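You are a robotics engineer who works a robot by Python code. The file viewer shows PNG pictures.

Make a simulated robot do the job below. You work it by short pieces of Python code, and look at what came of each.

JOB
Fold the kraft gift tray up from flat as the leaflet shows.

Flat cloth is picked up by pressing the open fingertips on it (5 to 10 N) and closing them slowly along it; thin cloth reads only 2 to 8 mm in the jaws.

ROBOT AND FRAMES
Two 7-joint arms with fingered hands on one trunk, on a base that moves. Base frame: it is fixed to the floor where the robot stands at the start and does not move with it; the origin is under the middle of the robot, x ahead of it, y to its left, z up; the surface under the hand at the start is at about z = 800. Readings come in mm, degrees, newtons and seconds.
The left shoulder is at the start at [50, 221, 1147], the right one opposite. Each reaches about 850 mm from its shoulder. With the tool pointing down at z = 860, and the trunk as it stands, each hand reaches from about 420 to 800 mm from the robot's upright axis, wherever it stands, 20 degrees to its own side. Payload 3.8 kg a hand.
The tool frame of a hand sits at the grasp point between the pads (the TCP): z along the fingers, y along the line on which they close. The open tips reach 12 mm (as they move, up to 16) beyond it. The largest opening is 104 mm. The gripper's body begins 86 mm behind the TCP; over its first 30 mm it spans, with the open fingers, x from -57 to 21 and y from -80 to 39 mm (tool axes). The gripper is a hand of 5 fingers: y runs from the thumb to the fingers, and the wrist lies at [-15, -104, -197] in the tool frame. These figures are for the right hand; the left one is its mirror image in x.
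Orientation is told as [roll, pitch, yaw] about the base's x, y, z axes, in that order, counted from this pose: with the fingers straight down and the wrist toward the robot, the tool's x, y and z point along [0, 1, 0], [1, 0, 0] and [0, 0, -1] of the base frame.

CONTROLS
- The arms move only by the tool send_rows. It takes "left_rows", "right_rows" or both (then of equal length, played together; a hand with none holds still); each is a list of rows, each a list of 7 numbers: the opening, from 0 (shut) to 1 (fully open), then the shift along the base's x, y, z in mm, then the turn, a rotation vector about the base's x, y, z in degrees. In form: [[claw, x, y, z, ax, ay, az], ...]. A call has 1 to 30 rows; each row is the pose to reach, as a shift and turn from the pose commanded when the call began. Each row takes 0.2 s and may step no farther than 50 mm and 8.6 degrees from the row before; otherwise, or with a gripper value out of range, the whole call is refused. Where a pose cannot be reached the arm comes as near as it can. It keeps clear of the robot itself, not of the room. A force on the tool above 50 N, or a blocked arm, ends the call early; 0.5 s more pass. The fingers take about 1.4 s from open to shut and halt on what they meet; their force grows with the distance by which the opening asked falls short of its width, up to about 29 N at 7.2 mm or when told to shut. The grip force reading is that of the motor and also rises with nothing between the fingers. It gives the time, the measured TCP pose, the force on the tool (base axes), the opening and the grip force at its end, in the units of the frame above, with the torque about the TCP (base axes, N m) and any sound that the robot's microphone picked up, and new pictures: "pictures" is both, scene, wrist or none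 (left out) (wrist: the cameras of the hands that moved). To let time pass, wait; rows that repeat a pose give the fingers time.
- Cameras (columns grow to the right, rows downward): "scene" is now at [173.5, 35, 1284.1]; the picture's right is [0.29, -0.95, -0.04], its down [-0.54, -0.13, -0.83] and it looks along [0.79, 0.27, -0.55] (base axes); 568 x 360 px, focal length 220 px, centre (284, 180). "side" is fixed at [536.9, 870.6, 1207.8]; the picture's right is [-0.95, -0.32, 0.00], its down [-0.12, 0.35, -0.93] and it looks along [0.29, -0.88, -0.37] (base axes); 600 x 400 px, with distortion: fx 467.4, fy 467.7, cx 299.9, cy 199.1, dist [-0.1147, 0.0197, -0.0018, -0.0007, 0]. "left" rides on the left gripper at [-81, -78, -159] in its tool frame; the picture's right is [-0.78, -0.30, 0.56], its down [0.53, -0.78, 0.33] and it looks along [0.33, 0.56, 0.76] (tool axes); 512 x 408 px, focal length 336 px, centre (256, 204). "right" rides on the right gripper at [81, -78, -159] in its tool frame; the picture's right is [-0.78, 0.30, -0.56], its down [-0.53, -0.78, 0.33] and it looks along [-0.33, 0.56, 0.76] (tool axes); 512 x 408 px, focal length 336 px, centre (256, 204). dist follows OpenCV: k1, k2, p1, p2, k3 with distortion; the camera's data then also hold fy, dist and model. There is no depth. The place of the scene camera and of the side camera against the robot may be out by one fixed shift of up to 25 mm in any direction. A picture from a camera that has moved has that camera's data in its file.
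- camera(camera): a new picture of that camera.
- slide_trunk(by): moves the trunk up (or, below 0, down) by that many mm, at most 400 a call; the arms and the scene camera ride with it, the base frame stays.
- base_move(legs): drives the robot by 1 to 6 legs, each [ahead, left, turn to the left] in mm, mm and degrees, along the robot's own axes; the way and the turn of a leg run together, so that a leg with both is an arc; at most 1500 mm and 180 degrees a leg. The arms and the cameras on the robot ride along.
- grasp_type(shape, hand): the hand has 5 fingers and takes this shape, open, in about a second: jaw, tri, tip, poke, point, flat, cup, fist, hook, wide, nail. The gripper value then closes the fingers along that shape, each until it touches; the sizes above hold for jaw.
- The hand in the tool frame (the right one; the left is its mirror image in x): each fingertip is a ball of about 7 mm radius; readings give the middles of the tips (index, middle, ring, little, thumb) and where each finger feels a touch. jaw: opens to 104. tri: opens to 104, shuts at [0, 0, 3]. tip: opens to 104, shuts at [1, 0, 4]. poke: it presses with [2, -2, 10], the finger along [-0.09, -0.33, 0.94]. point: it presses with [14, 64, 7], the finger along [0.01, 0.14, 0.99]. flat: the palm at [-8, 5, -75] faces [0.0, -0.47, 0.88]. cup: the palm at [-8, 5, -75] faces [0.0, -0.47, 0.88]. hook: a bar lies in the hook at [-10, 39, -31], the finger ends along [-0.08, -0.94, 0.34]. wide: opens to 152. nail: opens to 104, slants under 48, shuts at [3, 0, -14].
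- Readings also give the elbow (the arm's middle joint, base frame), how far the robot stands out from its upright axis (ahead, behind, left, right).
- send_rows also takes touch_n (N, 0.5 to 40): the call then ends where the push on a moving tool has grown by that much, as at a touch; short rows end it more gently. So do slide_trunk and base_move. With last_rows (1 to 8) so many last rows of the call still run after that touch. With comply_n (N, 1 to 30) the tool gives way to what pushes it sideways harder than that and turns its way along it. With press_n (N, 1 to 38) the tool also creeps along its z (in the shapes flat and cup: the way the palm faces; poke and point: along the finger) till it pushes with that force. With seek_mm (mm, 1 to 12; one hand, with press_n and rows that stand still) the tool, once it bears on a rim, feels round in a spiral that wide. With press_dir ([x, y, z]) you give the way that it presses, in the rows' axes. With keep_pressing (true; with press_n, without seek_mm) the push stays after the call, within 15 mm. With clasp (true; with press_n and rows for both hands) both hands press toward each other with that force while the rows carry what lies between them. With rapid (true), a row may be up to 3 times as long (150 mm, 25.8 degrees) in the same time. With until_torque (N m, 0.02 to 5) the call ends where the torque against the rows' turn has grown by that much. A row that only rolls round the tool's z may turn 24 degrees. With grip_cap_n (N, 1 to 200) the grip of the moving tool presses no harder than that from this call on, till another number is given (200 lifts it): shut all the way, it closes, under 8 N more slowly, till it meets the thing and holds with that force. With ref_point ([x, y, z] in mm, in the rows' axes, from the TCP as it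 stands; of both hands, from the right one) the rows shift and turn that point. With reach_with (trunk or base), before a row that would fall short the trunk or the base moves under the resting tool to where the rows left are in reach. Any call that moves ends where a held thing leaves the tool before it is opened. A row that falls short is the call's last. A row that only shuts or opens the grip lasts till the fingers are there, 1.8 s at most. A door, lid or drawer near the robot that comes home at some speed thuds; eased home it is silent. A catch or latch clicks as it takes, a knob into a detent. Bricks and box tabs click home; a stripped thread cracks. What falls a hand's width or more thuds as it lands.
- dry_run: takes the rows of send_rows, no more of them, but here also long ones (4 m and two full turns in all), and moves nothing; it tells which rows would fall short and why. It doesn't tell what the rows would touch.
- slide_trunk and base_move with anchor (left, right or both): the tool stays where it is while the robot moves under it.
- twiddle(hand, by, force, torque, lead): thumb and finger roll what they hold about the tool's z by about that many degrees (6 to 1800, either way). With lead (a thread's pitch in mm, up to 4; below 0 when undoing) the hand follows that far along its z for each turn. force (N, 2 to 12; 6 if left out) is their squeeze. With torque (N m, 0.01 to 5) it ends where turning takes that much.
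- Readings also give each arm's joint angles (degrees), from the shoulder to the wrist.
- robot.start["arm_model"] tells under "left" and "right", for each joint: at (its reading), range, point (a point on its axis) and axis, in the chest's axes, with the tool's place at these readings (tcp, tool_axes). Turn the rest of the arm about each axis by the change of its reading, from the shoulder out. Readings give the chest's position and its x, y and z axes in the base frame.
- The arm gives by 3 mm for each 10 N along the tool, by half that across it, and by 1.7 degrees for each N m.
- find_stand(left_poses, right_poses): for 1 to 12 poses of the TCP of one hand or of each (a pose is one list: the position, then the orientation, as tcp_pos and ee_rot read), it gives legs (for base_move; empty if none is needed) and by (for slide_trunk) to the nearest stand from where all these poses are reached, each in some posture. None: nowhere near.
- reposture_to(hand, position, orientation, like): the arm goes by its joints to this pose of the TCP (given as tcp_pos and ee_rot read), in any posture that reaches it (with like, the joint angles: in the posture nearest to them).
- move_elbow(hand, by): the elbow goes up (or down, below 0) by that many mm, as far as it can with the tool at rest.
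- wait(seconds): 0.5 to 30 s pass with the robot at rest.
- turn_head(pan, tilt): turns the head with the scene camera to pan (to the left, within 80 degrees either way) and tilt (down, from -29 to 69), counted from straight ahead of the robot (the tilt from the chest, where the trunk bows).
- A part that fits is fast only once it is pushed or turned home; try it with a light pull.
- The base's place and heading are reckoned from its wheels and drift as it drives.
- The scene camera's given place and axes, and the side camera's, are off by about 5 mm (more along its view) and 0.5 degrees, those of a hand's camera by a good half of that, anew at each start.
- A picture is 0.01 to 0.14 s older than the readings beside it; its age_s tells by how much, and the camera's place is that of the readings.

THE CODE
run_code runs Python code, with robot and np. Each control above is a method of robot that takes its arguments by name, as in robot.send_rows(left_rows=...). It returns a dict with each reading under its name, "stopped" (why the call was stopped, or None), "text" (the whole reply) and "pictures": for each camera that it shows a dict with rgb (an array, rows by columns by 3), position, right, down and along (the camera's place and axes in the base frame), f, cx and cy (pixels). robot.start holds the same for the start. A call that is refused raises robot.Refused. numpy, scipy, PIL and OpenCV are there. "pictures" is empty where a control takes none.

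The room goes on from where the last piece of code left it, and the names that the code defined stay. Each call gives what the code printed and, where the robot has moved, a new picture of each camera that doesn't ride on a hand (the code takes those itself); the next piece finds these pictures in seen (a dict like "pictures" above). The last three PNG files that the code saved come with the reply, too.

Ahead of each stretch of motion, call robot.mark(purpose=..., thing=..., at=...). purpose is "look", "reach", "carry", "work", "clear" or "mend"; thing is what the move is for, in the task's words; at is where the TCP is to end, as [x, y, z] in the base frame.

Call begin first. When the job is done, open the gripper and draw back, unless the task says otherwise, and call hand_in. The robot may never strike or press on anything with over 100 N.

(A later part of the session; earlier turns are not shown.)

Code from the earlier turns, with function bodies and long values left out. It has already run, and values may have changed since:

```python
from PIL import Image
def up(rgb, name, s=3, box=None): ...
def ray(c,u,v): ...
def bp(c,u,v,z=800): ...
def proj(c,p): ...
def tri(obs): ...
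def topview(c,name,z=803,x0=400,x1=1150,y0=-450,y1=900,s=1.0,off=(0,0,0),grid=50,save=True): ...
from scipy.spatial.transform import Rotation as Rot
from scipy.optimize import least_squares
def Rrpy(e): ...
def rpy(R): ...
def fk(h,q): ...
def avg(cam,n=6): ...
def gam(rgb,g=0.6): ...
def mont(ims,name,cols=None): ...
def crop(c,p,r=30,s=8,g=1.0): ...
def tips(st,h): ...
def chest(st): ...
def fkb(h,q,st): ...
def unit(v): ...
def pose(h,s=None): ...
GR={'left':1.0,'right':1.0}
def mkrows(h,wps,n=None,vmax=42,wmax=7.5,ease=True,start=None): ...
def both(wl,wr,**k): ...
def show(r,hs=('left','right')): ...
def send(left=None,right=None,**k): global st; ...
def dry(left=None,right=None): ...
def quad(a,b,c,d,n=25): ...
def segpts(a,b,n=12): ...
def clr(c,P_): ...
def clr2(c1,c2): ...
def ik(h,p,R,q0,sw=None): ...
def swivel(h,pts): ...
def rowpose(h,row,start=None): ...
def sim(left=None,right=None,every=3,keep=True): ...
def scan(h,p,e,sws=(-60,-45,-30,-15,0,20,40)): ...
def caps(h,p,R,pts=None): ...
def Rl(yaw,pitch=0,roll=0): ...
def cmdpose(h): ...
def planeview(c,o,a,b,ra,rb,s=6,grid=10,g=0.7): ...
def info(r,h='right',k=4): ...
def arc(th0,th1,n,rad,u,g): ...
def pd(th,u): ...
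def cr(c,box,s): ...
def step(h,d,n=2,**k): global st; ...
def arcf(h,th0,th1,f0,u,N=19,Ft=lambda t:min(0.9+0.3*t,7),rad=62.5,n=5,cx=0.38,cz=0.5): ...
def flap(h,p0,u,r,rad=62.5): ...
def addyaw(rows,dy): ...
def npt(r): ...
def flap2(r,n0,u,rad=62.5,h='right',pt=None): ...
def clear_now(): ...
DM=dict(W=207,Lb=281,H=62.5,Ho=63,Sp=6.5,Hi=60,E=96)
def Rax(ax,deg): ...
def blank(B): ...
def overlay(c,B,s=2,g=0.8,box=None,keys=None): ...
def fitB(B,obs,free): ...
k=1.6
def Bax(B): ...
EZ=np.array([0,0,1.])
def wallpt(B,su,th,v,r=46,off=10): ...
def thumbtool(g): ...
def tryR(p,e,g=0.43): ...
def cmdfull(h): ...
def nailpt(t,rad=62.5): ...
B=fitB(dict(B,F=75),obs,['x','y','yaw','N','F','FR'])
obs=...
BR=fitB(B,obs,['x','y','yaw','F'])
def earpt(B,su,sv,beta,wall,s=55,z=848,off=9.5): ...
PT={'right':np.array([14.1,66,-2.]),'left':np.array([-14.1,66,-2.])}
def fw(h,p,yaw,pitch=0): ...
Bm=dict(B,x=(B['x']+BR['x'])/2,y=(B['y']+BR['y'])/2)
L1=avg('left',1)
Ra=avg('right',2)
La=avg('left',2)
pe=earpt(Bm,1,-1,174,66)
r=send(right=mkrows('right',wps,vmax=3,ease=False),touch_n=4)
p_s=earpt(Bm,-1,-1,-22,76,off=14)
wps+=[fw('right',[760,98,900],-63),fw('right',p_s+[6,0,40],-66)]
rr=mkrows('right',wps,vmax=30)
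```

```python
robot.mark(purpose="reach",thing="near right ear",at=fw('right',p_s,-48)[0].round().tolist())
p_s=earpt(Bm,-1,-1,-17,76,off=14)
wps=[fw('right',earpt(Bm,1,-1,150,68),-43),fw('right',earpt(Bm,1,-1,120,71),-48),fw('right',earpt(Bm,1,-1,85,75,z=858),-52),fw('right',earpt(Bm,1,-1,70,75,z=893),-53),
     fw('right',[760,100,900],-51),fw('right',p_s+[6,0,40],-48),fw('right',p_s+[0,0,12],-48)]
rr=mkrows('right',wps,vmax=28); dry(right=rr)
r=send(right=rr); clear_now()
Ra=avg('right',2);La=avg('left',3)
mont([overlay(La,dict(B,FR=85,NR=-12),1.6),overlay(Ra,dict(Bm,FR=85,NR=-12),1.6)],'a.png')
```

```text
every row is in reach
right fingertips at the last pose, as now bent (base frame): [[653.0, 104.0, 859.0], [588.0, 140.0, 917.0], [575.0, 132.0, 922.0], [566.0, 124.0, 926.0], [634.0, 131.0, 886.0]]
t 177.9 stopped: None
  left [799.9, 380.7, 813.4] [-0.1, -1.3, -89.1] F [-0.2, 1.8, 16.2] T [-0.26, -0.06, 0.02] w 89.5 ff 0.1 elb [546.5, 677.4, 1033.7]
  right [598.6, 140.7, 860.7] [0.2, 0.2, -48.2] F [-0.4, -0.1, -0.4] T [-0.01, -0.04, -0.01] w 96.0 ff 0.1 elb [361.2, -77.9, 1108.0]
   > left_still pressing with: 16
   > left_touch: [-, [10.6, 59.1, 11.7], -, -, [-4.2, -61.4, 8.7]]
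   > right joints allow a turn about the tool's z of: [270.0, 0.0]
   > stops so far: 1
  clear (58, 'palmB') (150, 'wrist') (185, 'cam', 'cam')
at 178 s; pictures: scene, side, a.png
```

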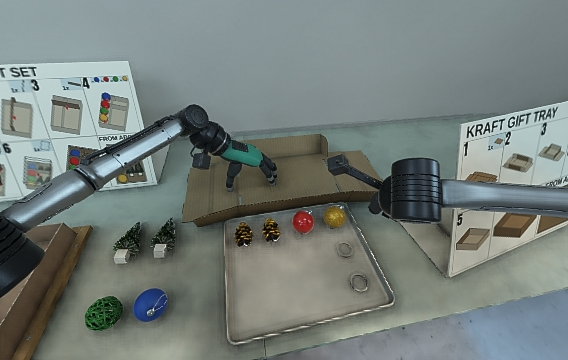

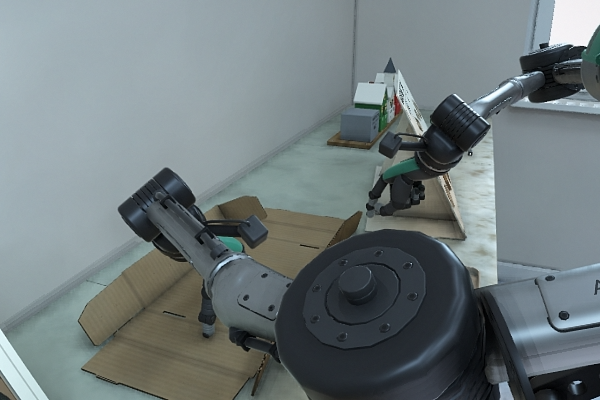

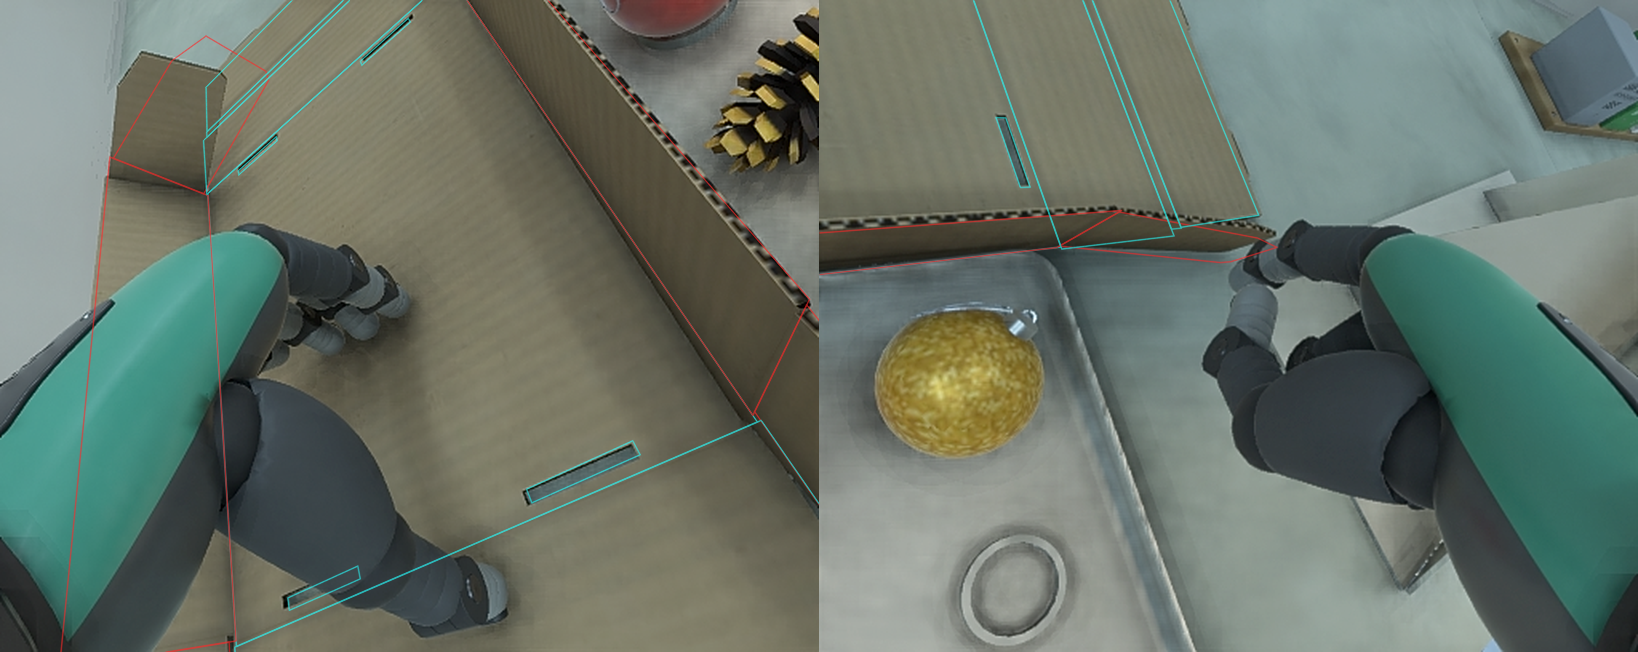

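```python
obs=[(La,'F',3,108/k,177/k),(La,'F',(2,3),94/k,305/k),(La,'FR',3,141/k,52/k),(La,'FR',4,118/k,87/k),(La,'FR',2,222/k,68/k),(La,'N',2,808/k,303/k)]
B2=fitB(dict(B,FR=60),obs,['F','FR','N'])
Sb=avg('side',3); Cb=avg('scene',3)
Image.fromarray(overlay(La,B2,3,box=(30,10,200,200))).save('a.png')
up(Sb['rgb'],'b.png',4,(60,170,380,400))
```

```text
{'x': 807.5, 'y': 281.0, 'yaw': -1.5, 'N': 76.6, 'F': 58.4, 'FR': 28.2} res [ -2.1   2.7   1.    0.9   1.2   4.1  -4.6 -13.8  -0.3  -0.4  -1.8]
at 181 s; pictures: a.png, b.png
```

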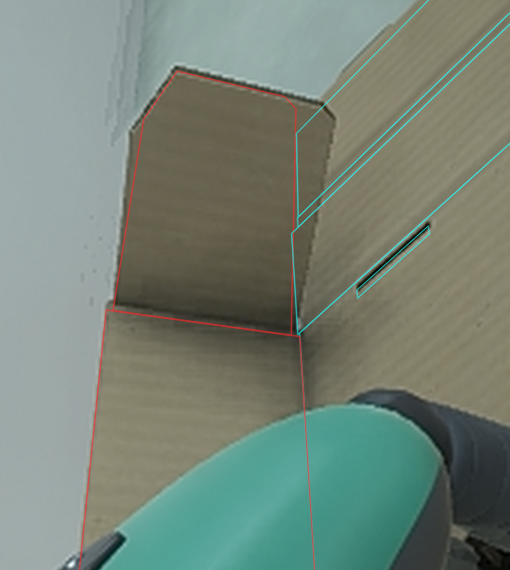

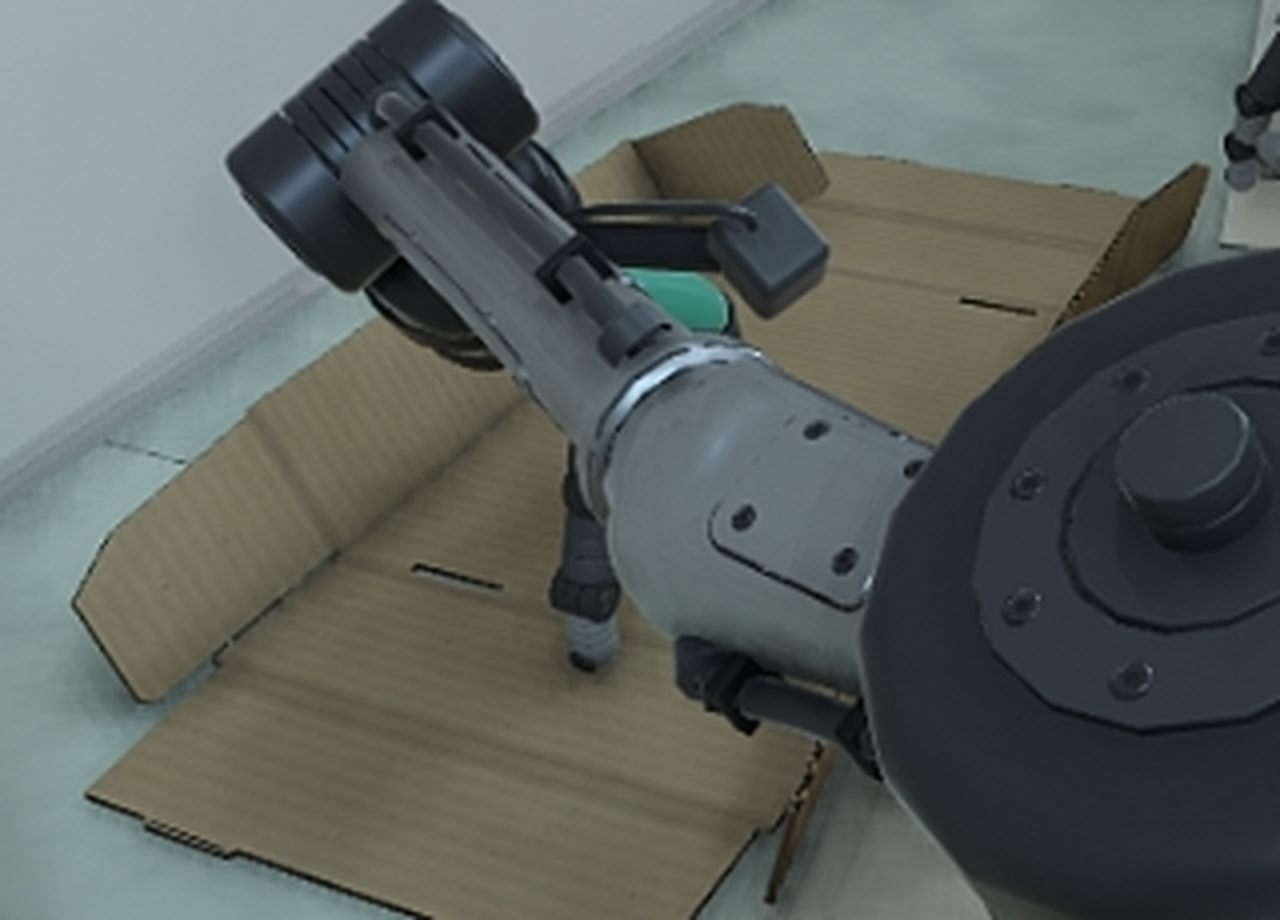

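```python
def calib(c,obs,B):
    M=blank(B)
    def res(x):
        cc=dict(c); cc['position']=c['position']+x[:3]
        Rm=Rot.from_rotvec(x[3:]/1000).as_matrix()
        for a in('right','down','along'): cc[a]=Rm@c[a]
        return np.r_[np.concatenate([proj(cc,M[k_][i] if k_ else i)[0]-[u,v] for k_,i,u,v in obs]),x[:3]/25,x[3:]/8]
    s=least_squares(res,np.zeros(6)); print(s.x,s.fun[:-6]); return s.x
def corr(c,x):
    cc=dict(c); cc['position']=c['position']+x[:3]; Rm=Rot.from_rotvec(x[3:]/1000).as_matrix()
    for a in('right','down','along'): cc[a]=Rm@c[a]
    return cc
f=lambda u,v:(60+u/4,170+v/4)
XS=calib(Sb,[('slot11',0,*f(500,588)),('slot11',1,*f(413,569)),('slot-1-1',0,*f(960,298)),('slot-1-1',1,*f(1036,311)),('L3',2,*f(87,794)),('base',2,*f(338,553))],B)
Sc=corr(Sb,XS)
obs=[(La,'F',3,108/k,177/k),(La,'FR',3,141/k,52/k),(La,'FR',4,118/k,87/k),(Sc,'F',2,*f(249,411)),(Sc,'F',3,*f(630,141)),(Sc,'FR',3,*f(783,107)),(Sc,'FR',4,*f(735,103)),(Sc,'FL',3,*f(73,603)),(Sc,'FL',4,*f(106,538))]
B2=fitB(dict(B,FR=60,F=60),obs,['F','FR','FL'])
print(tri([(La,141/k,52/k),(Sc,*f(783,107))]),tri([(La,222/k,68/k),(Sc,*f(829,185))]),tri([(La,108/k,177/k),(Sc,*f(630,141))]))
print(blank(B2)['FR'])
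Image.fromarray(overlay(Sc,B2,4,box=(60,170,380,400))).save('a.png')
```

```text
[ -9.    3.3 -15.1  -4.8   4.9   1.2] [ 0.   1.2 -0.1  0.3  0.2 -0.7  0.2 -0.7  0.7 -1.4 -1.1  1.2]
{'x': 807.5, 'y': 281.0, 'yaw': -1.5, 'N': 76.3, 'F': 59.2, 'FR': 22.0, 'FL': -1.7} res [-2.1  1.9  1.3  6.9  4.7 -0.7 -1.2 -0.6 -0.7 -1.6 -0.2 -6.9  1.9 -5.4  0.  -0.2 -0.   0.3]
(array([839.2, 176.5, 896. ]), [1.1, 1.1]) (array([806.4, 208. , 876.8]), [0.1, 0.1]) (array([934.1, 143.7, 855.5]), [1.5, 1.5])
[[908.9 139.8 804.1]
 [877.   55.3 821.7]
 [877.7  51.6 825.9]
 [896.7  51.1 857.7]
 [909.4  71.1 862.1]
 [938.3 139.  853.5]]
at 181 s; pictures: a.png
```

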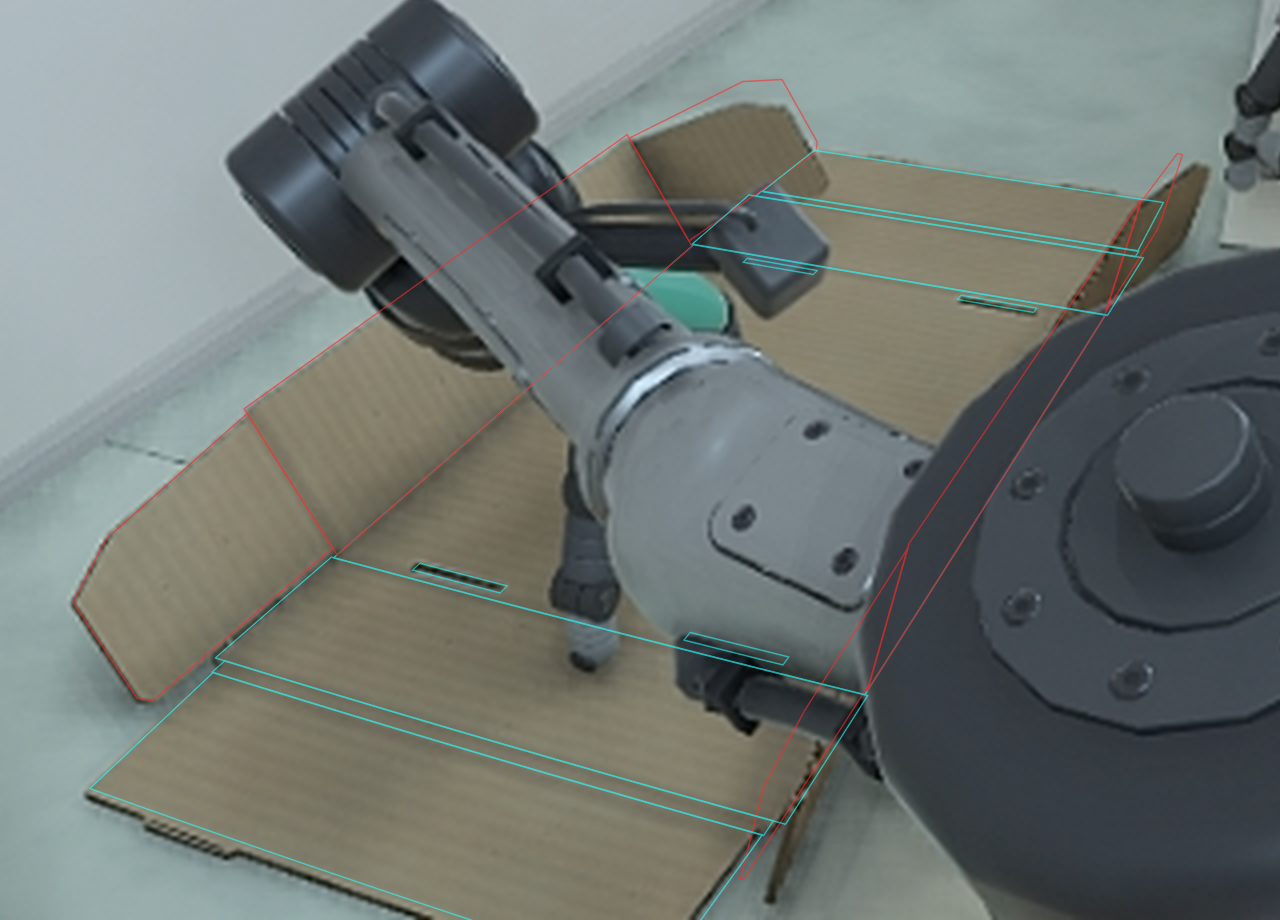

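```python
B2=fitB(dict(B,FR=95,F=60),obs,['F','FR','FL'])
f2=lambda u,v:(u,v)
XC=np.array([-14,9,-8,0,0,0.])
mont([overlay(Sc,B2,5,box=(190,175,370,275)),overlay(corr(Cb,XC),B2,7,box=(270,115,400,215))],'a.png')
Image.fromarray(overlay(La,B2,3,box=(30,10,200,200))).save('b.png')
```

```text
{'x': 807.5, 'y': 281.0, 'yaw': -1.5, 'N': 76.3, 'F': 58.5, 'FR': 97.3, 'FL': -1.3} res [-2.1  2.5  0.1  2.4  0.9 -0.1 -1.5 -0.4 -1.  -1.5  0.6 -1.2  1.4 -1.   0.1 -0.1 -0.1  0.4]
at 181 s; pictures: a.png, b.png
```

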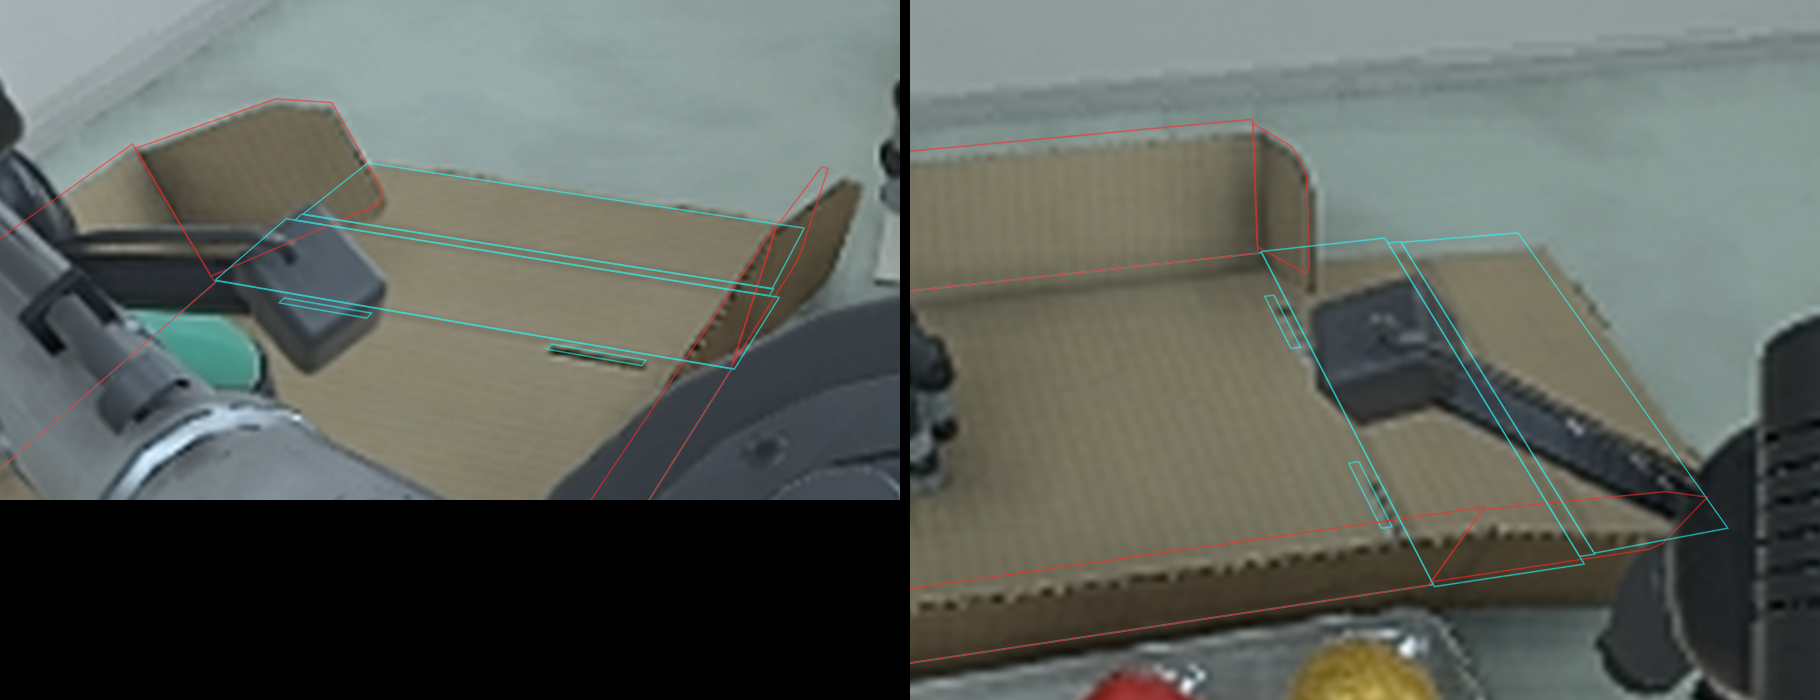

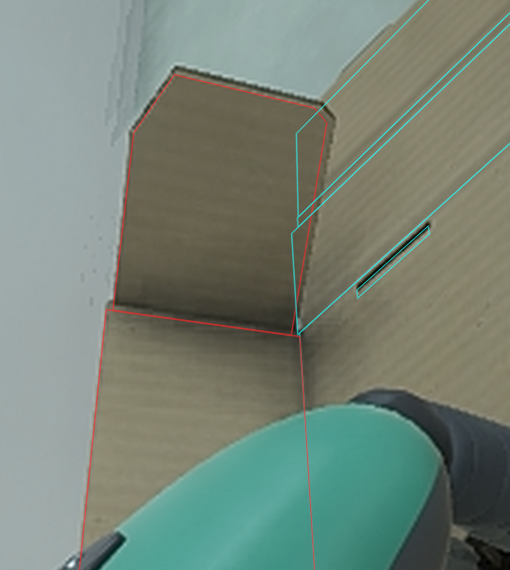

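```python
B=dict(B2); B['NR']=-9; B['NL']=-12; Bm=dict(B,x=806,y=282.5)
wps=[fw('right',p_s+[3,0,1],-48)]
for be,wl_,yw in ((10,82,-50),(40,84,-52),(70,82,-53),(100,78,-52),(125,74,-49),(145,70,-46),(163,67,-44)): wps.append(fw('right',earpt(Bm,-1,-1,be,wl_),yw)); print(be,earpt(Bm,-1,-1,be,wl_))
robot.mark(purpose="work",thing="fold the near right ear in",at=wps[-1][0].round().tolist())
rr=mkrows('right',wps,vmax=15); rr+=[rr[-1]]; dry(right=rr)
r=send(right=rr); info(r,k=0); clear_now()
Ra=avg('right',2);La=avg('left',2)
mont([overlay(La,dict(B,N=66,NR=158),1.6),overlay(Ra,dict(Bm,N=66,NR=158),1.6)],'a.png')
```

```text
10 [691.1  91.1 848. ]
40 [721.   97.9 848. ]
70 [740.5 117.9 848. ]
100 [746.1 145.7 848. ]
125 [738.7 169.5 848. ]
145 [724.9 185.7 848. ]
163 [707.8 196.4 848. ]
every row is in reach
right fingertips at the last pose, as now bent (base frame): [[706.0, 200.0, 844.0], [640.0, 231.0, 903.0], [628.0, 222.0, 908.0], [619.0, 213.0, 912.0], [686.0, 225.0, 871.0]]
t 184.6 stopped: None
  left [800.2, 380.8, 813.2] [-0.1, -1.3, -89.2] F [0.6, 0.1, 16.0] T [-0.14, -0.1, -0.06] w 89.0 ff 0.0 elb [545.0, 673.3, 1038.0]
  right [652.8, 232.9, 844.5] [-0.1, -0.1, -44.0] F [1.7, -0.6, 0.8] T [0.0, -0.01, 0.01] w 96.0 ff 0.1 elb [461.6, -17.0, 1073.5]
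   > left_still pressing with: 16
   > left_touch: [-, [10.1, 59.2, 10.6], -, -, [-3.9, -61.5, 9.2]]
   > right_touch: [[10.5, 56.7, 2.1], -, -, -, -]
   > right joints allow a turn about the tool's z of: [260.0, -90.0]
   > stops so far: 1
  tip [707.1 199.9 845.4] tool [14.0, 62.0, -0.8] touch [[10.5, 56.7, 2.1], None, None, None, None]
  touch 0 [700.9 201.1 842.5] rel [-6.2  1.2 -2.9]
  clear (73, 'elb') (150, 'wrist') (82, 'cam', 'cam')
at 185 s; pictures: scene, side, a.png
```

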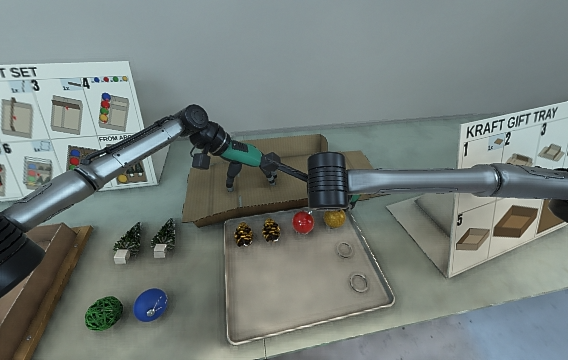

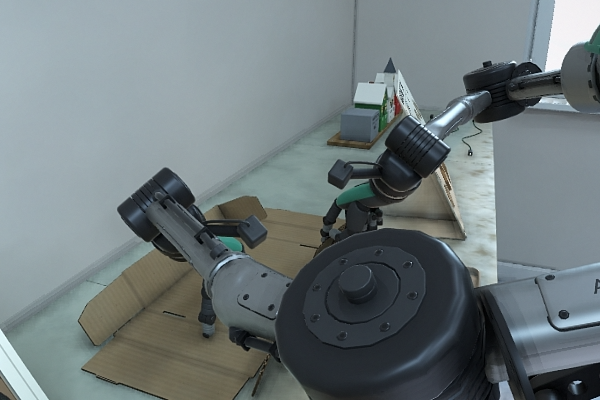

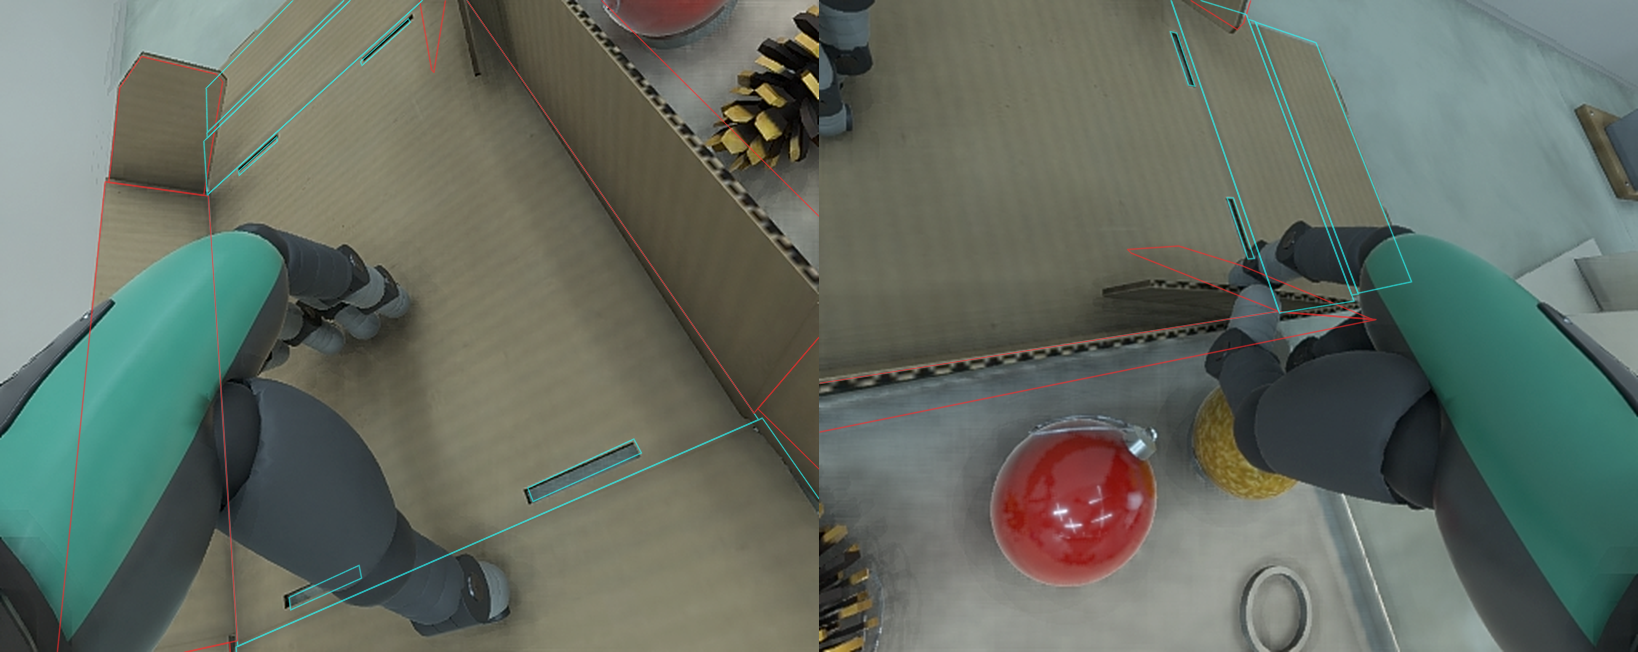

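```python
wps=[fw('right',earpt(Bm,-1,-1,145,74),-44),fw('right',earpt(Bm,-1,-1,115,75),-42),fw('right',earpt(Bm,-1,-1,88,76,z=860),-38),fw('right',earpt(Bm,-1,-1,84,76,z=893),-30),
     fw('right',[790,200,895],-14),fw('right',[815,248,860],-2),fw('right',[815,248,818],0)]
robot.mark(purpose="reach",thing="hold the floor of the tray blank",at=wps[-1][0].round().tolist())
rr=mkrows('right',wps,vmax=24); sim(None,rr); dry(right=rr)
r=send(right=rr); info(r,k=0)
Ra=avg('right',2);La=avg('left',2)
mont([overlay(La,dict(B,NR=95),1.6),overlay(Ra,dict(Bm,NR=95),1.6)],'a.png')
```

```text
2  r [683. 200. 846.] e0 q[  72.   57.  -81.  125. -144.   99.  -72.] (72, 'fore') (150, 'wrist') (100, 'cam', 'cam')
5  r [668. 152. 887.] e0 q[  60.   72.  -63.  133. -141.   91.  -90.] (88, 'palmB') (150, 'wrist') (170, 'cam', 'cam')
8  r [710. 190. 893.] e0 q[  69.   66.  -70.  126. -139.   83. -102.] (77, 'fore') (150, 'wrist') (144, 'cam', 'cam')
11  r [748. 236. 861.] e0 q[  72.   58.  -76.  116. -139.   71. -114.] (52, 'fore') (150, 'wrist') (71, 'fing', 'fing')
14  r [749. 234. 816.] e0 q[  66.   58.  -77.  113. -144.   65. -116.] (41, 'fore') (150, 'wrist') (62, 'fing', 'fing')
every row is in reach
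right fingertips at the last pose, as now bent (base frame): [[811.0, 248.0, 815.0], [741.0, 224.0, 874.0], [738.0, 209.0, 879.0], [738.0, 197.0, 883.0], [779.0, 251.0, 843.0]]
t 189.1 stopped: None
  left [800.2, 380.9, 813.6] [0.1, -1.5, -89.3] F [0.9, 1.5, 16.6] T [-0.27, -0.07, -0.11] w 89.8 ff 0.0 elb [545.2, 678.5, 1034.9]
  right [746.8, 234.7, 816.8] [0.0, 0.2, 0.3] F [1.0, 0.7, 0.1] T [0.0, 0.02, 0.0] w 0.0 ff 0.0 elb [445.8, -35.2, 1081.2]
   > left_still pressing with: 16
   > left_touch: [-, [10.1, 58.7, 11.8], -, -, [-3.5, -61.2, 8.9]]
   > right joints allow a turn about the tool's z of: [310.0, -40.0]
   > stops so far: 1
  tip [808.7 249.  817.4] tool [14.0, 62.0, -0.8] touch None
at 189 s; pictures: scene, side, a.png
```

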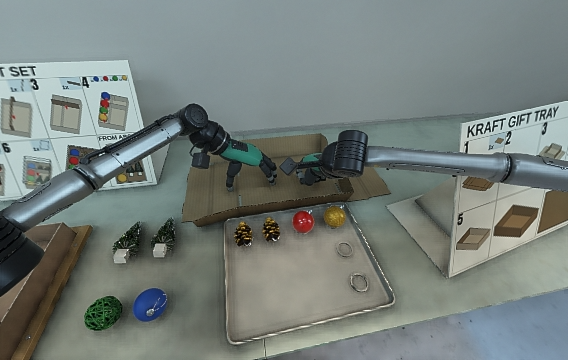

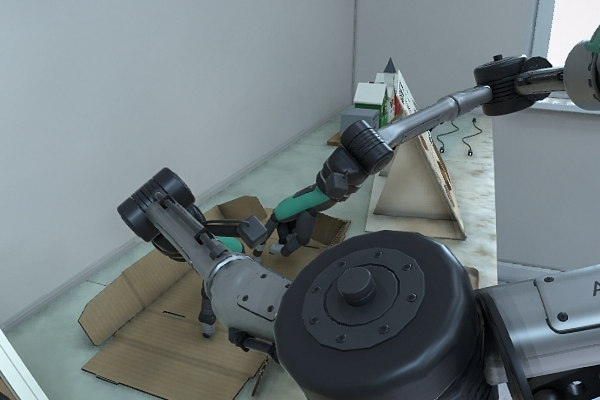

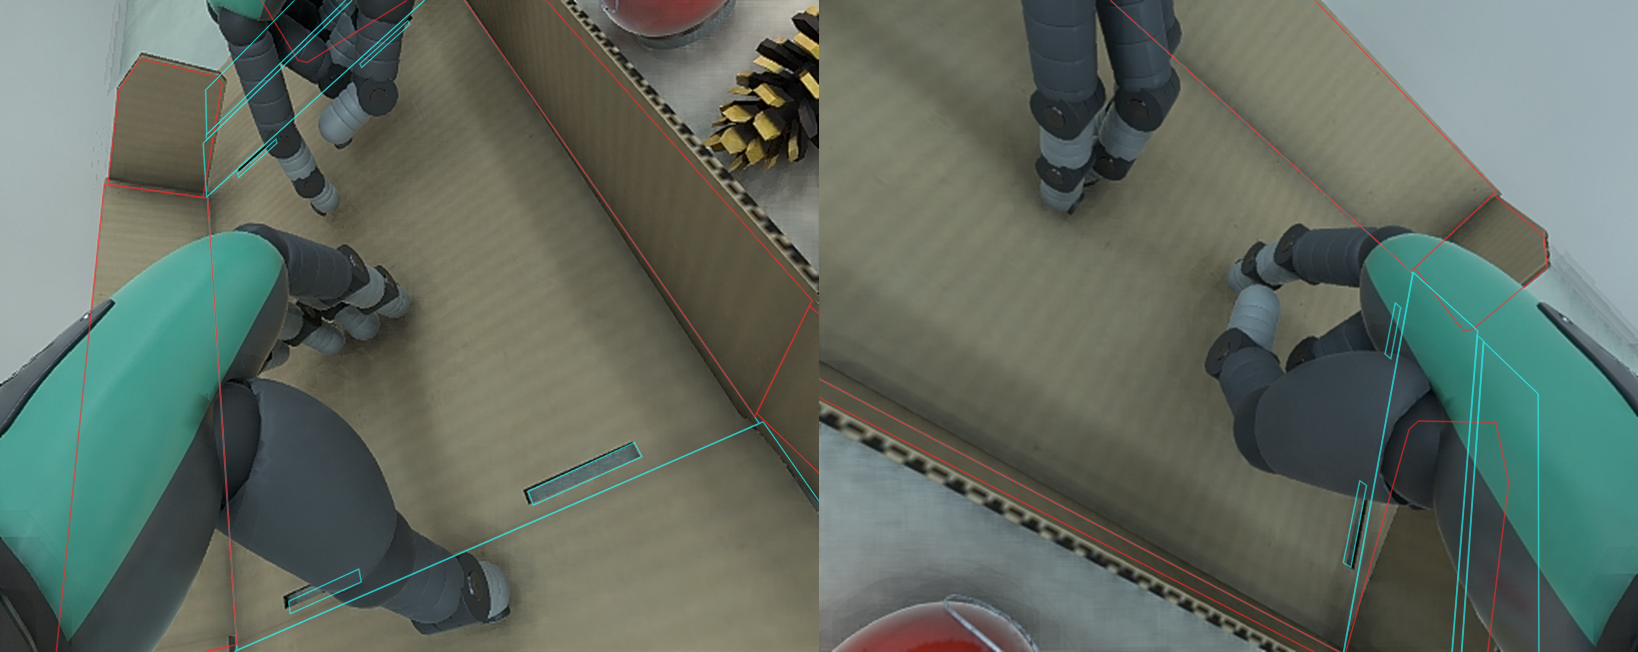

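```python
robot.mark(purpose="work",thing="hold the floor of the tray blank down",at=[747,235,807])
r=send(right=[[1,0,0,-5,0,0,0],[1,0,0,-9,0,0,0]]+[[1,0,0,-11,0,0,0]]*3,press_n=10,press_dir=[0,0,-1],keep_pressing=True); info(r,k=0)
robot.mark(purpose="reach",thing="far left ear",at=[880,480,893])
cl=cmdfull('left')
lr=mkrows('left',[((801,385,850),Rrpy([0,0,-87]),0.95),((820,420,893),Rrpy([0,0,-70]),0.95),((880,490,895),Rrpy([0,0,-40]),0.95)],vmax=30,start=cl)
dry(left=lr)
r=send(left=lr)
st=r=robot.grasp_type(shape='point',hand='left'); GR['left']=1.0; print(r['left_fingertips'])
PT['left']=np.array([-13.5,63,-1.])
p_s=earpt(Bm,1,1,-3,57,z=840,off=14); print(p_s)
wps=[fw('left',p_s+[2,0,28],-36),fw('left',p_s,-35)]
for be,wl_,z_,yw in ((2,72,841,-35),(15,82,844,-35),(40,84,846,-35),(70,81,847,-35),(100,76,847,-35),(125,71,846,-35),(145,66,845,-35),(161,62,844,-35)):
    wps.append(fw('left',earpt(Bm,1,1,be,wl_,z=z_),yw)); print(be,earpt(Bm,1,1,be,wl_,z=z_))
lr=mkrows('left',wps,vmax=17); print(len(lr)); sim(lr,None); dry(left=lr)
La=avg('left',2);Ra=avg('right',2)
mont([overlay(La,dict(Bm,NR=95),1.6),overlay(Ra,dict(Bm,NR=95),1.6)],'a.png')
```

```text
t 190.6 stopped: None
  left [799.9, 381.1, 813.1] [0.2, -1.1, -89.1] F [1.5, 0.0, 15.4] T [-0.15, -0.05, -0.05] w 88.0 ff 0.0 elb [546.3, 673.2, 1038.5]
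  right [748.1, 235.9, 805.5] [0.3, -1.4, 0.3] F [-3.6, -2.1, 10.1] T [0.21, -0.68, -0.01] w 0.0 ff 0.1 elb [444.9, -31.5, 1076.3]
   > left_mean force: [2.07, 0.91, 16.15]
   > left_still pressing with: 16
   > left_touch: [-, [9.1, 59.1, 11.1], -, -, [-4.1, -60.8, 9.1]]
   > right_mean force: [-4.36, -1.46, 11.3]
   > right_still pressing with: 10
   > right_touch: [[14.4, 66.3, 5.0], -, -, -, -]
   > right joints allow a turn about the tool's z of: [310.0, -40.0]
   > stops so far: 1
  tip [810.6 250.6 806.4] tool [14.4, 62.6, 0.7] touch [[14.4, 66.3, 5.0], None, None, None, None]
  touch 0 [814.4 250.7 802.2] rel [ 3.8  0.  -4.2]
every row is in reach
left fingertips at the last pose, as now bent (base frame): [[919.0, 449.0, 892.0], [931.0, 462.0, 892.0], [941.0, 474.0, 895.0], [949.0, 488.0, 912.0], [837.0, 524.0, 894.0]]
t 193.5 stopped: None
  left [880.7, 489.2, 895.4] [0.3, -0.1, -40.5] F [-0.1, 0.6, -0.8] T [-0.01, -0.03, -0.01] w 94.3 ff 0.1 elb [539.2, 753.7, 1081.5]
  right [749.4, 236.3, 806.3] [0.3, -1.1, 0.3] F [-3.4, -1.1, 9.1] T [0.11, -0.56, 0.02] w 96.1 ff 0.1 elb [441.0, -33.3, 1077.4]
   > right_still pressing with: 10
   > right_touch: [[16.2, 66.8, 4.7], -, -, -, -]
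   > left joints allow a turn about the tool's z of: [40.0, -110.0]
   > stops so far: 1
[[-14.0, 64.6, 0.3], [9.2, -8.1, -52.2], [24.9, -11.1, -57.8], [37.3, -9.4, -62.2], [-18.5, 33.0, -26.7]]
[959.6 471.2 840. ]
2 [935.3 473.  841. ]
15 [915.4 473.8 844. ]
40 [890.8 467.1 846. ]
70 [872.  447.1 847. ]
100 [866.9 419.3 847. ]
125 [874.4 395.5 846. ]
145 [888.4 379.3 845. ]
161 [904.  369.6 844. ]
19
2  l [911. 513. 882.] e0 q[ 82.  25. -73.  59.  77. -54.  -7.] (41, 'fore') (60, 'palmB') (182, 'cam', 'cam')
5  l [916. 518. 840.] e0 q[ 79.  23. -74.  55.  75. -50.  -6.] (41, 'fore') (45, 'palmB') (176, 'cam', 'cam')
8  l [871. 521. 843.] e0 q[ 75.  32. -73.  74.  68. -52.   4.] (41, 'fore') (58, 'palmB') (154, 'cam', 'cam')
11  l [830. 498. 846.] e0 q[ 73.  36. -73.  86.  61. -54.  15.] (41, 'fore') (97, 'palmB') (118, 'cam', 'cam')
14  l [827. 450. 845.] e0 q[ 75.  30. -76.  84.  58. -55.  20.] (41, 'fore') (139, 'palmB') (75, 'cam', 'cam')
17  l [856. 419. 843.] e0 q[ 78.  21. -77.  72.  60. -53.  17.] (41, 'fore') (158, 'palmB') (65, 'cam', 'cam')
18  l [860. 417. 843.] e0 q[ 78.  20. -78.  70.  61. -53.  17.] (41, 'fore') (158, 'palmB') (66, 'cam', 'cam')
every row is in reach
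left fingertips at the last pose, as now bent (base frame): [[904.0, 370.0, 843.0], [859.0, 431.0, 895.0], [865.0, 445.0, 900.0], [872.0, 453.0, 905.0], [876.0, 383.0, 870.0]]
at 195 s; pictures: scene, side, a.png
```

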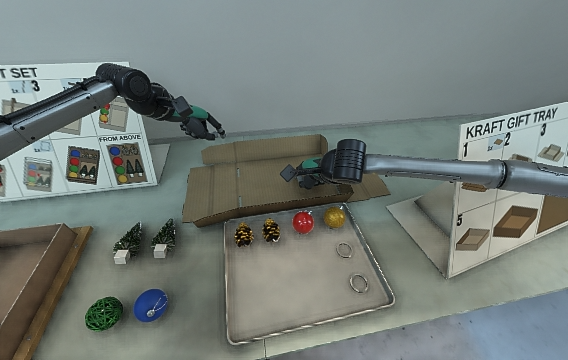

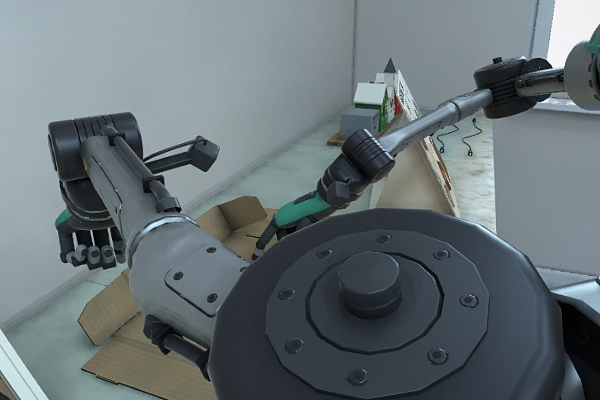

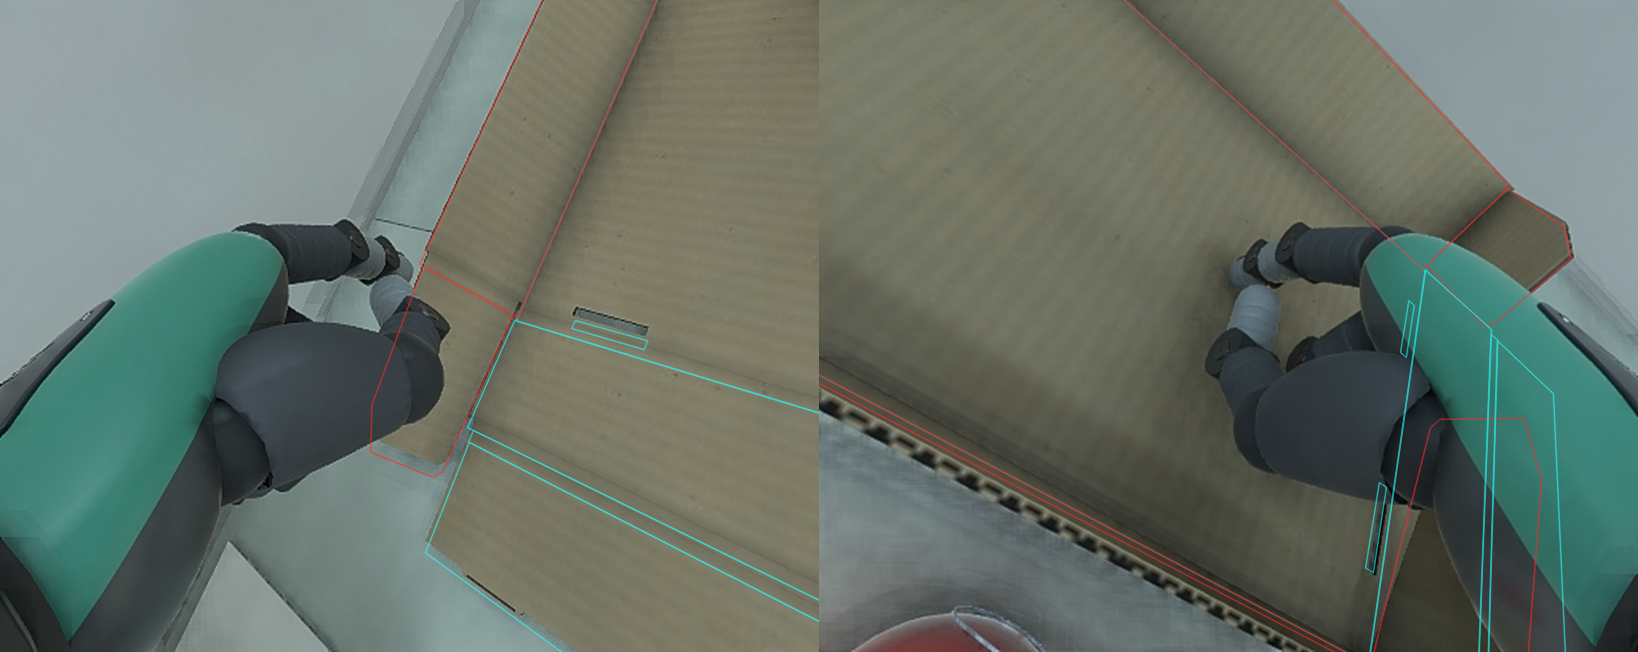

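```python
Bl=dict(Bm,x=806.5,y=279)
p_s=earpt(Bl,1,1,-3,57,z=840,off=14)
wps=[fw('left',p_s+[2,0,28],-36),fw('left',p_s,-35)]
for be,wl_,z_,yw in ((2,72,841,-35),(15,82,844,-35),(40,84,846,-35),(70,81,847,-35),(100,77,847,-35),(125,73,846,-35),(145,69,845,-35),(161,66,844,-35)):
    wps.append(fw('left',earpt(Bl,1,1,be,wl_,z=z_),yw))
robot.mark(purpose="work",thing="fold the far left ear in",at=wps[-1][0].round().tolist())
lr=mkrows('left',wps,vmax=17); lr+=[lr[-1]]
r=send(left=lr); info(r,'left',0)
La=avg('left',2);Ra=avg('right',2)
mont([overlay(La,dict(Bl,F=66,FL=161),1.6),overlay(Ra,dict(Bm,F=66,FL=161),1.6)],'a.png')
```

```text
t 199.6 stopped: None
  left [856.7, 413.5, 842.6] [-0.6, -0.2, -35.2] F [-0.2, 1.2, -1.4] T [0.0, -0.02, -0.03] w 96.0 ff 0.1 elb [546.2, 718.0, 1056.0]
  right [749.8, 234.6, 806.2] [0.3, -1.2, 0.3] F [-0.7, -0.7, 10.1] T [0.12, -0.65, -0.03] w 96.0 ff 0.0 elb [442.6, -31.6, 1076.6]
   > left_touch: [[-9.0, 69.4, 4.7], -, -, -, -]
   > right_still pressing with: 10
   > right_touch: [[15.7, 67.6, 4.7], -, -, -, -]
   > left joints allow a turn about the tool's z of: [50.0, -100.0]
   > stops so far: 1
  tip [899.6 366.4 842.6] tool [-13.8, 62.2, 0.4] touch [[-9.0, 69.4, 4.7], None, None, None, None]
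  touch 0 [908.2 366.1 838.2] rel [ 8.6 -0.3 -4.3]
at 200 s; pictures: scene, side, a.png
```

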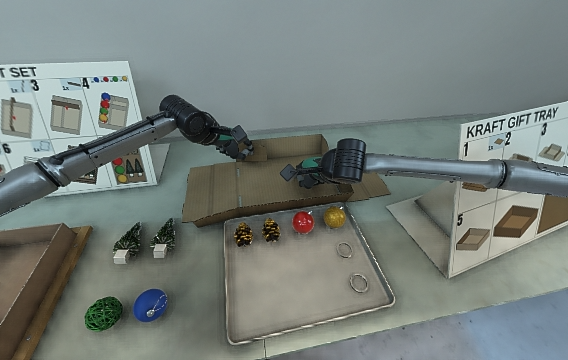

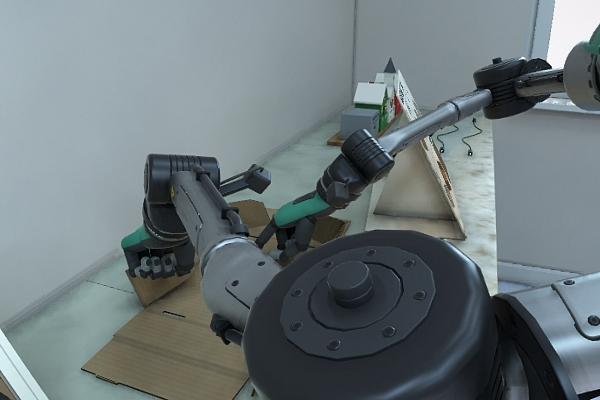

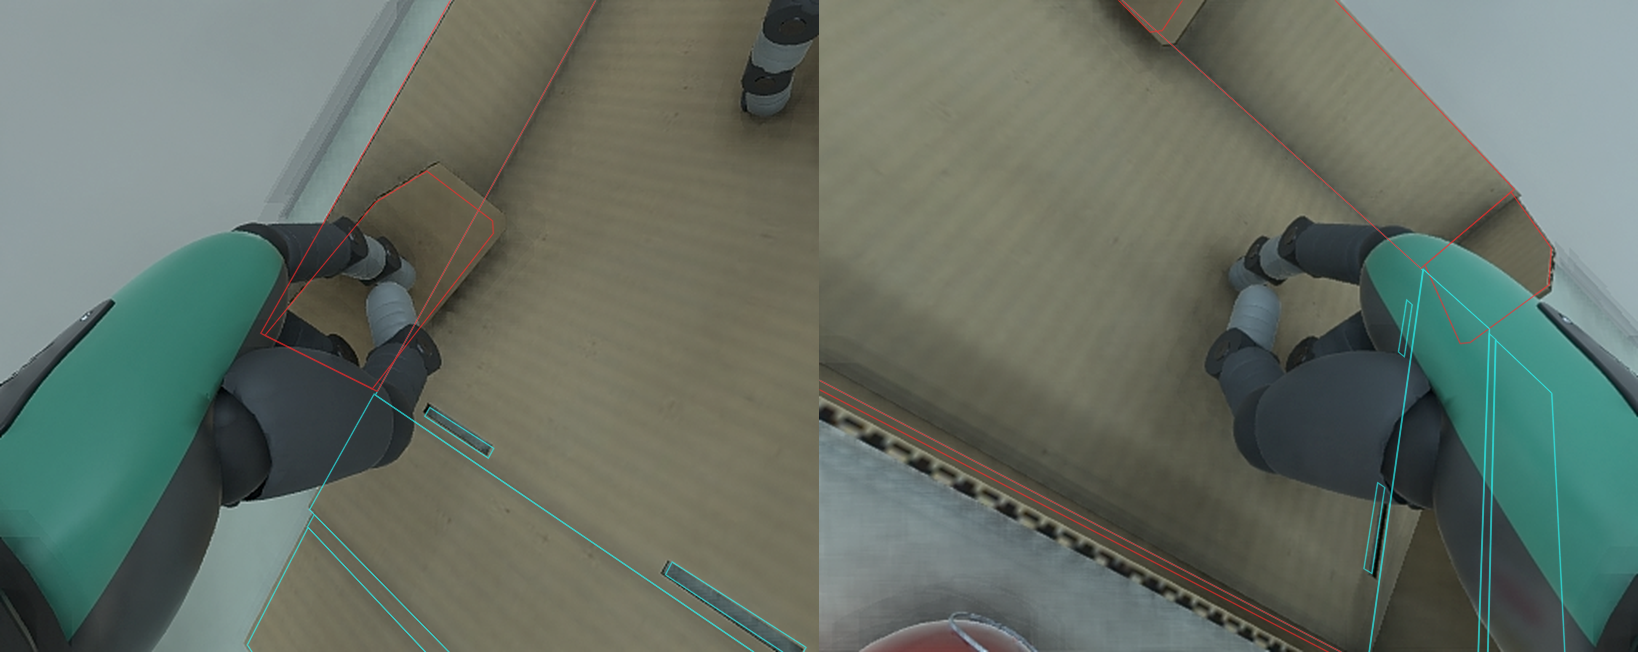

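```python
c_,eu,ev=Bax(Bl)
def outpt(B,su,wall,v,z=850,off=9.5):
    p=wallpt(B,su,wall,v,r=50,off=off); a=np.radians(wall); d=su*np.cos(a)*Bax(B)[1]+np.sin(a)*EZ; return p+d*(z-p[2])/d[2]
wps=[fw('left',earpt(Bl,1,1,135,67,z=845),-35),fw('left',earpt(Bl,1,1,105,67,z=848),-35),fw('left',earpt(Bl,1,1,80,67,z=865),-35),fw('left',earpt(Bl,1,1,78,67,z=900),-35),
     fw('left',[925,385,902],-35),fw('left',outpt(Bl,1,62,52,z=850,off=16)+[0,0,25],-35),fw('left',outpt(Bl,1,63,50,z=847,off=14),-35)]
w2=[fw('left',outpt(Bl,1,80,50,z=849),-35),fw('left',outpt(Bl,1,93,50,z=850),-35)]
robot.mark(purpose="reach",thing="far side wall",at=wps[-1][0].round().tolist())
lr=mkrows('left',wps,vmax=24); sim(lr,None,every=4); dry(left=lr)
r=send(left=lr)
La=avg('left',2)
robot.mark(purpose="work",thing="push the far side wall upright",at=w2[-1][0].round().tolist())
lr=mkrows('left',w2,vmax=9); r=send(left=lr+[lr[-1]]); info(r,'left',0)
La2=avg('left',2)
mont([overlay(La,dict(Bl,F=66,FL=88),1.6),overlay(La2,dict(Bl,F=90,FL=88),1.6)],'a.png')
```

```text
3  l [833. 473. 854.] e0 q[ 75.  32. -74.  84.  60. -55.  17.] (41, 'fore') (118, 'palmB') (99, 'cam', 'cam')
7  l [873. 451. 901.] e0 q[ 83.  24. -74.  72.  67. -58.  12.] (41, 'fore') (133, 'palmB') (121, 'cam', 'cam')
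11  l [911. 374. 870.] e0 q[ 85.   3. -78.  43.  69. -51.   5.] (41, 'fore') (181, 'flange') (99, 'cam', 'cam')
13  l [906. 372. 846.] e0 q[ 82.   3. -78.  44.  68. -49.   6.] (41, 'fore') (178, 'flange') (84, 'cam', 'cam')
every row is in reach
left fingertips at the last pose, as now bent (base frame): [[950.0, 326.0, 846.0], [907.0, 385.0, 903.0], [913.0, 399.0, 908.0], [920.0, 409.0, 913.0], [922.0, 341.0, 873.0]]
t 202.9 stopped: None
  left [907.0, 372.6, 844.5] [0.4, 0.1, -34.6] F [-0.3, 0.7, -0.5] T [-0.01, 0.02, -0.01] w 96.0 ff 0.1 elb [559.5, 627.4, 1067.7]
  right [750.1, 235.8, 805.5] [0.3, -1.4, 0.2] F [0.1, -0.3, 10.3] T [0.17, -0.6, 0.0] w 0.0 ff 0.2 elb [442.6, -31.6, 1076.6]
   > right_still pressing with: 10
   > right_touch: [[14.2, 64.9, 3.8], -, -, -, -]
   > left joints allow a turn about the tool's z of: [20.0, -60.0]
   > stops so far: 1
t 204.6 stopped: None
  left [875.1, 375.3, 849.1] [-0.1, -0.1, -34.9] F [2.9, -1.1, 1.9] T [-0.11, -0.03, 0.1] w 0.3 ff 0.0 elb [559.1, 670.8, 1063.9]
  right [750.3, 235.7, 805.4] [0.3, -1.4, 0.2] F [0.0, 0.5, 10.3] T [0.14, -0.66, 0.0] w 95.8 ff 0.1 elb [441.8, -33.4, 1077.2]
   > left_touch: [[-17.2, 57.5, -15.4], -, -, -, -]
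   > right_still pressing with: 10
   > right_touch: [[14.8, 66.1, 5.8], -, -, -, -]
   > left joints allow a turn about the tool's z of: [40.0, -80.0]
   > stops so far: 1
  tip [920.4 326.6 850.6] tool [-14.0, 65.0, -1.4] touch [[-17.2, 57.5, -15.4], None, None, None, None]
  touch 0 [912.4 328.3 864.6] rel [-8.   1.7 14. ]
at 205 s; pictures: scene, side, a.png
```

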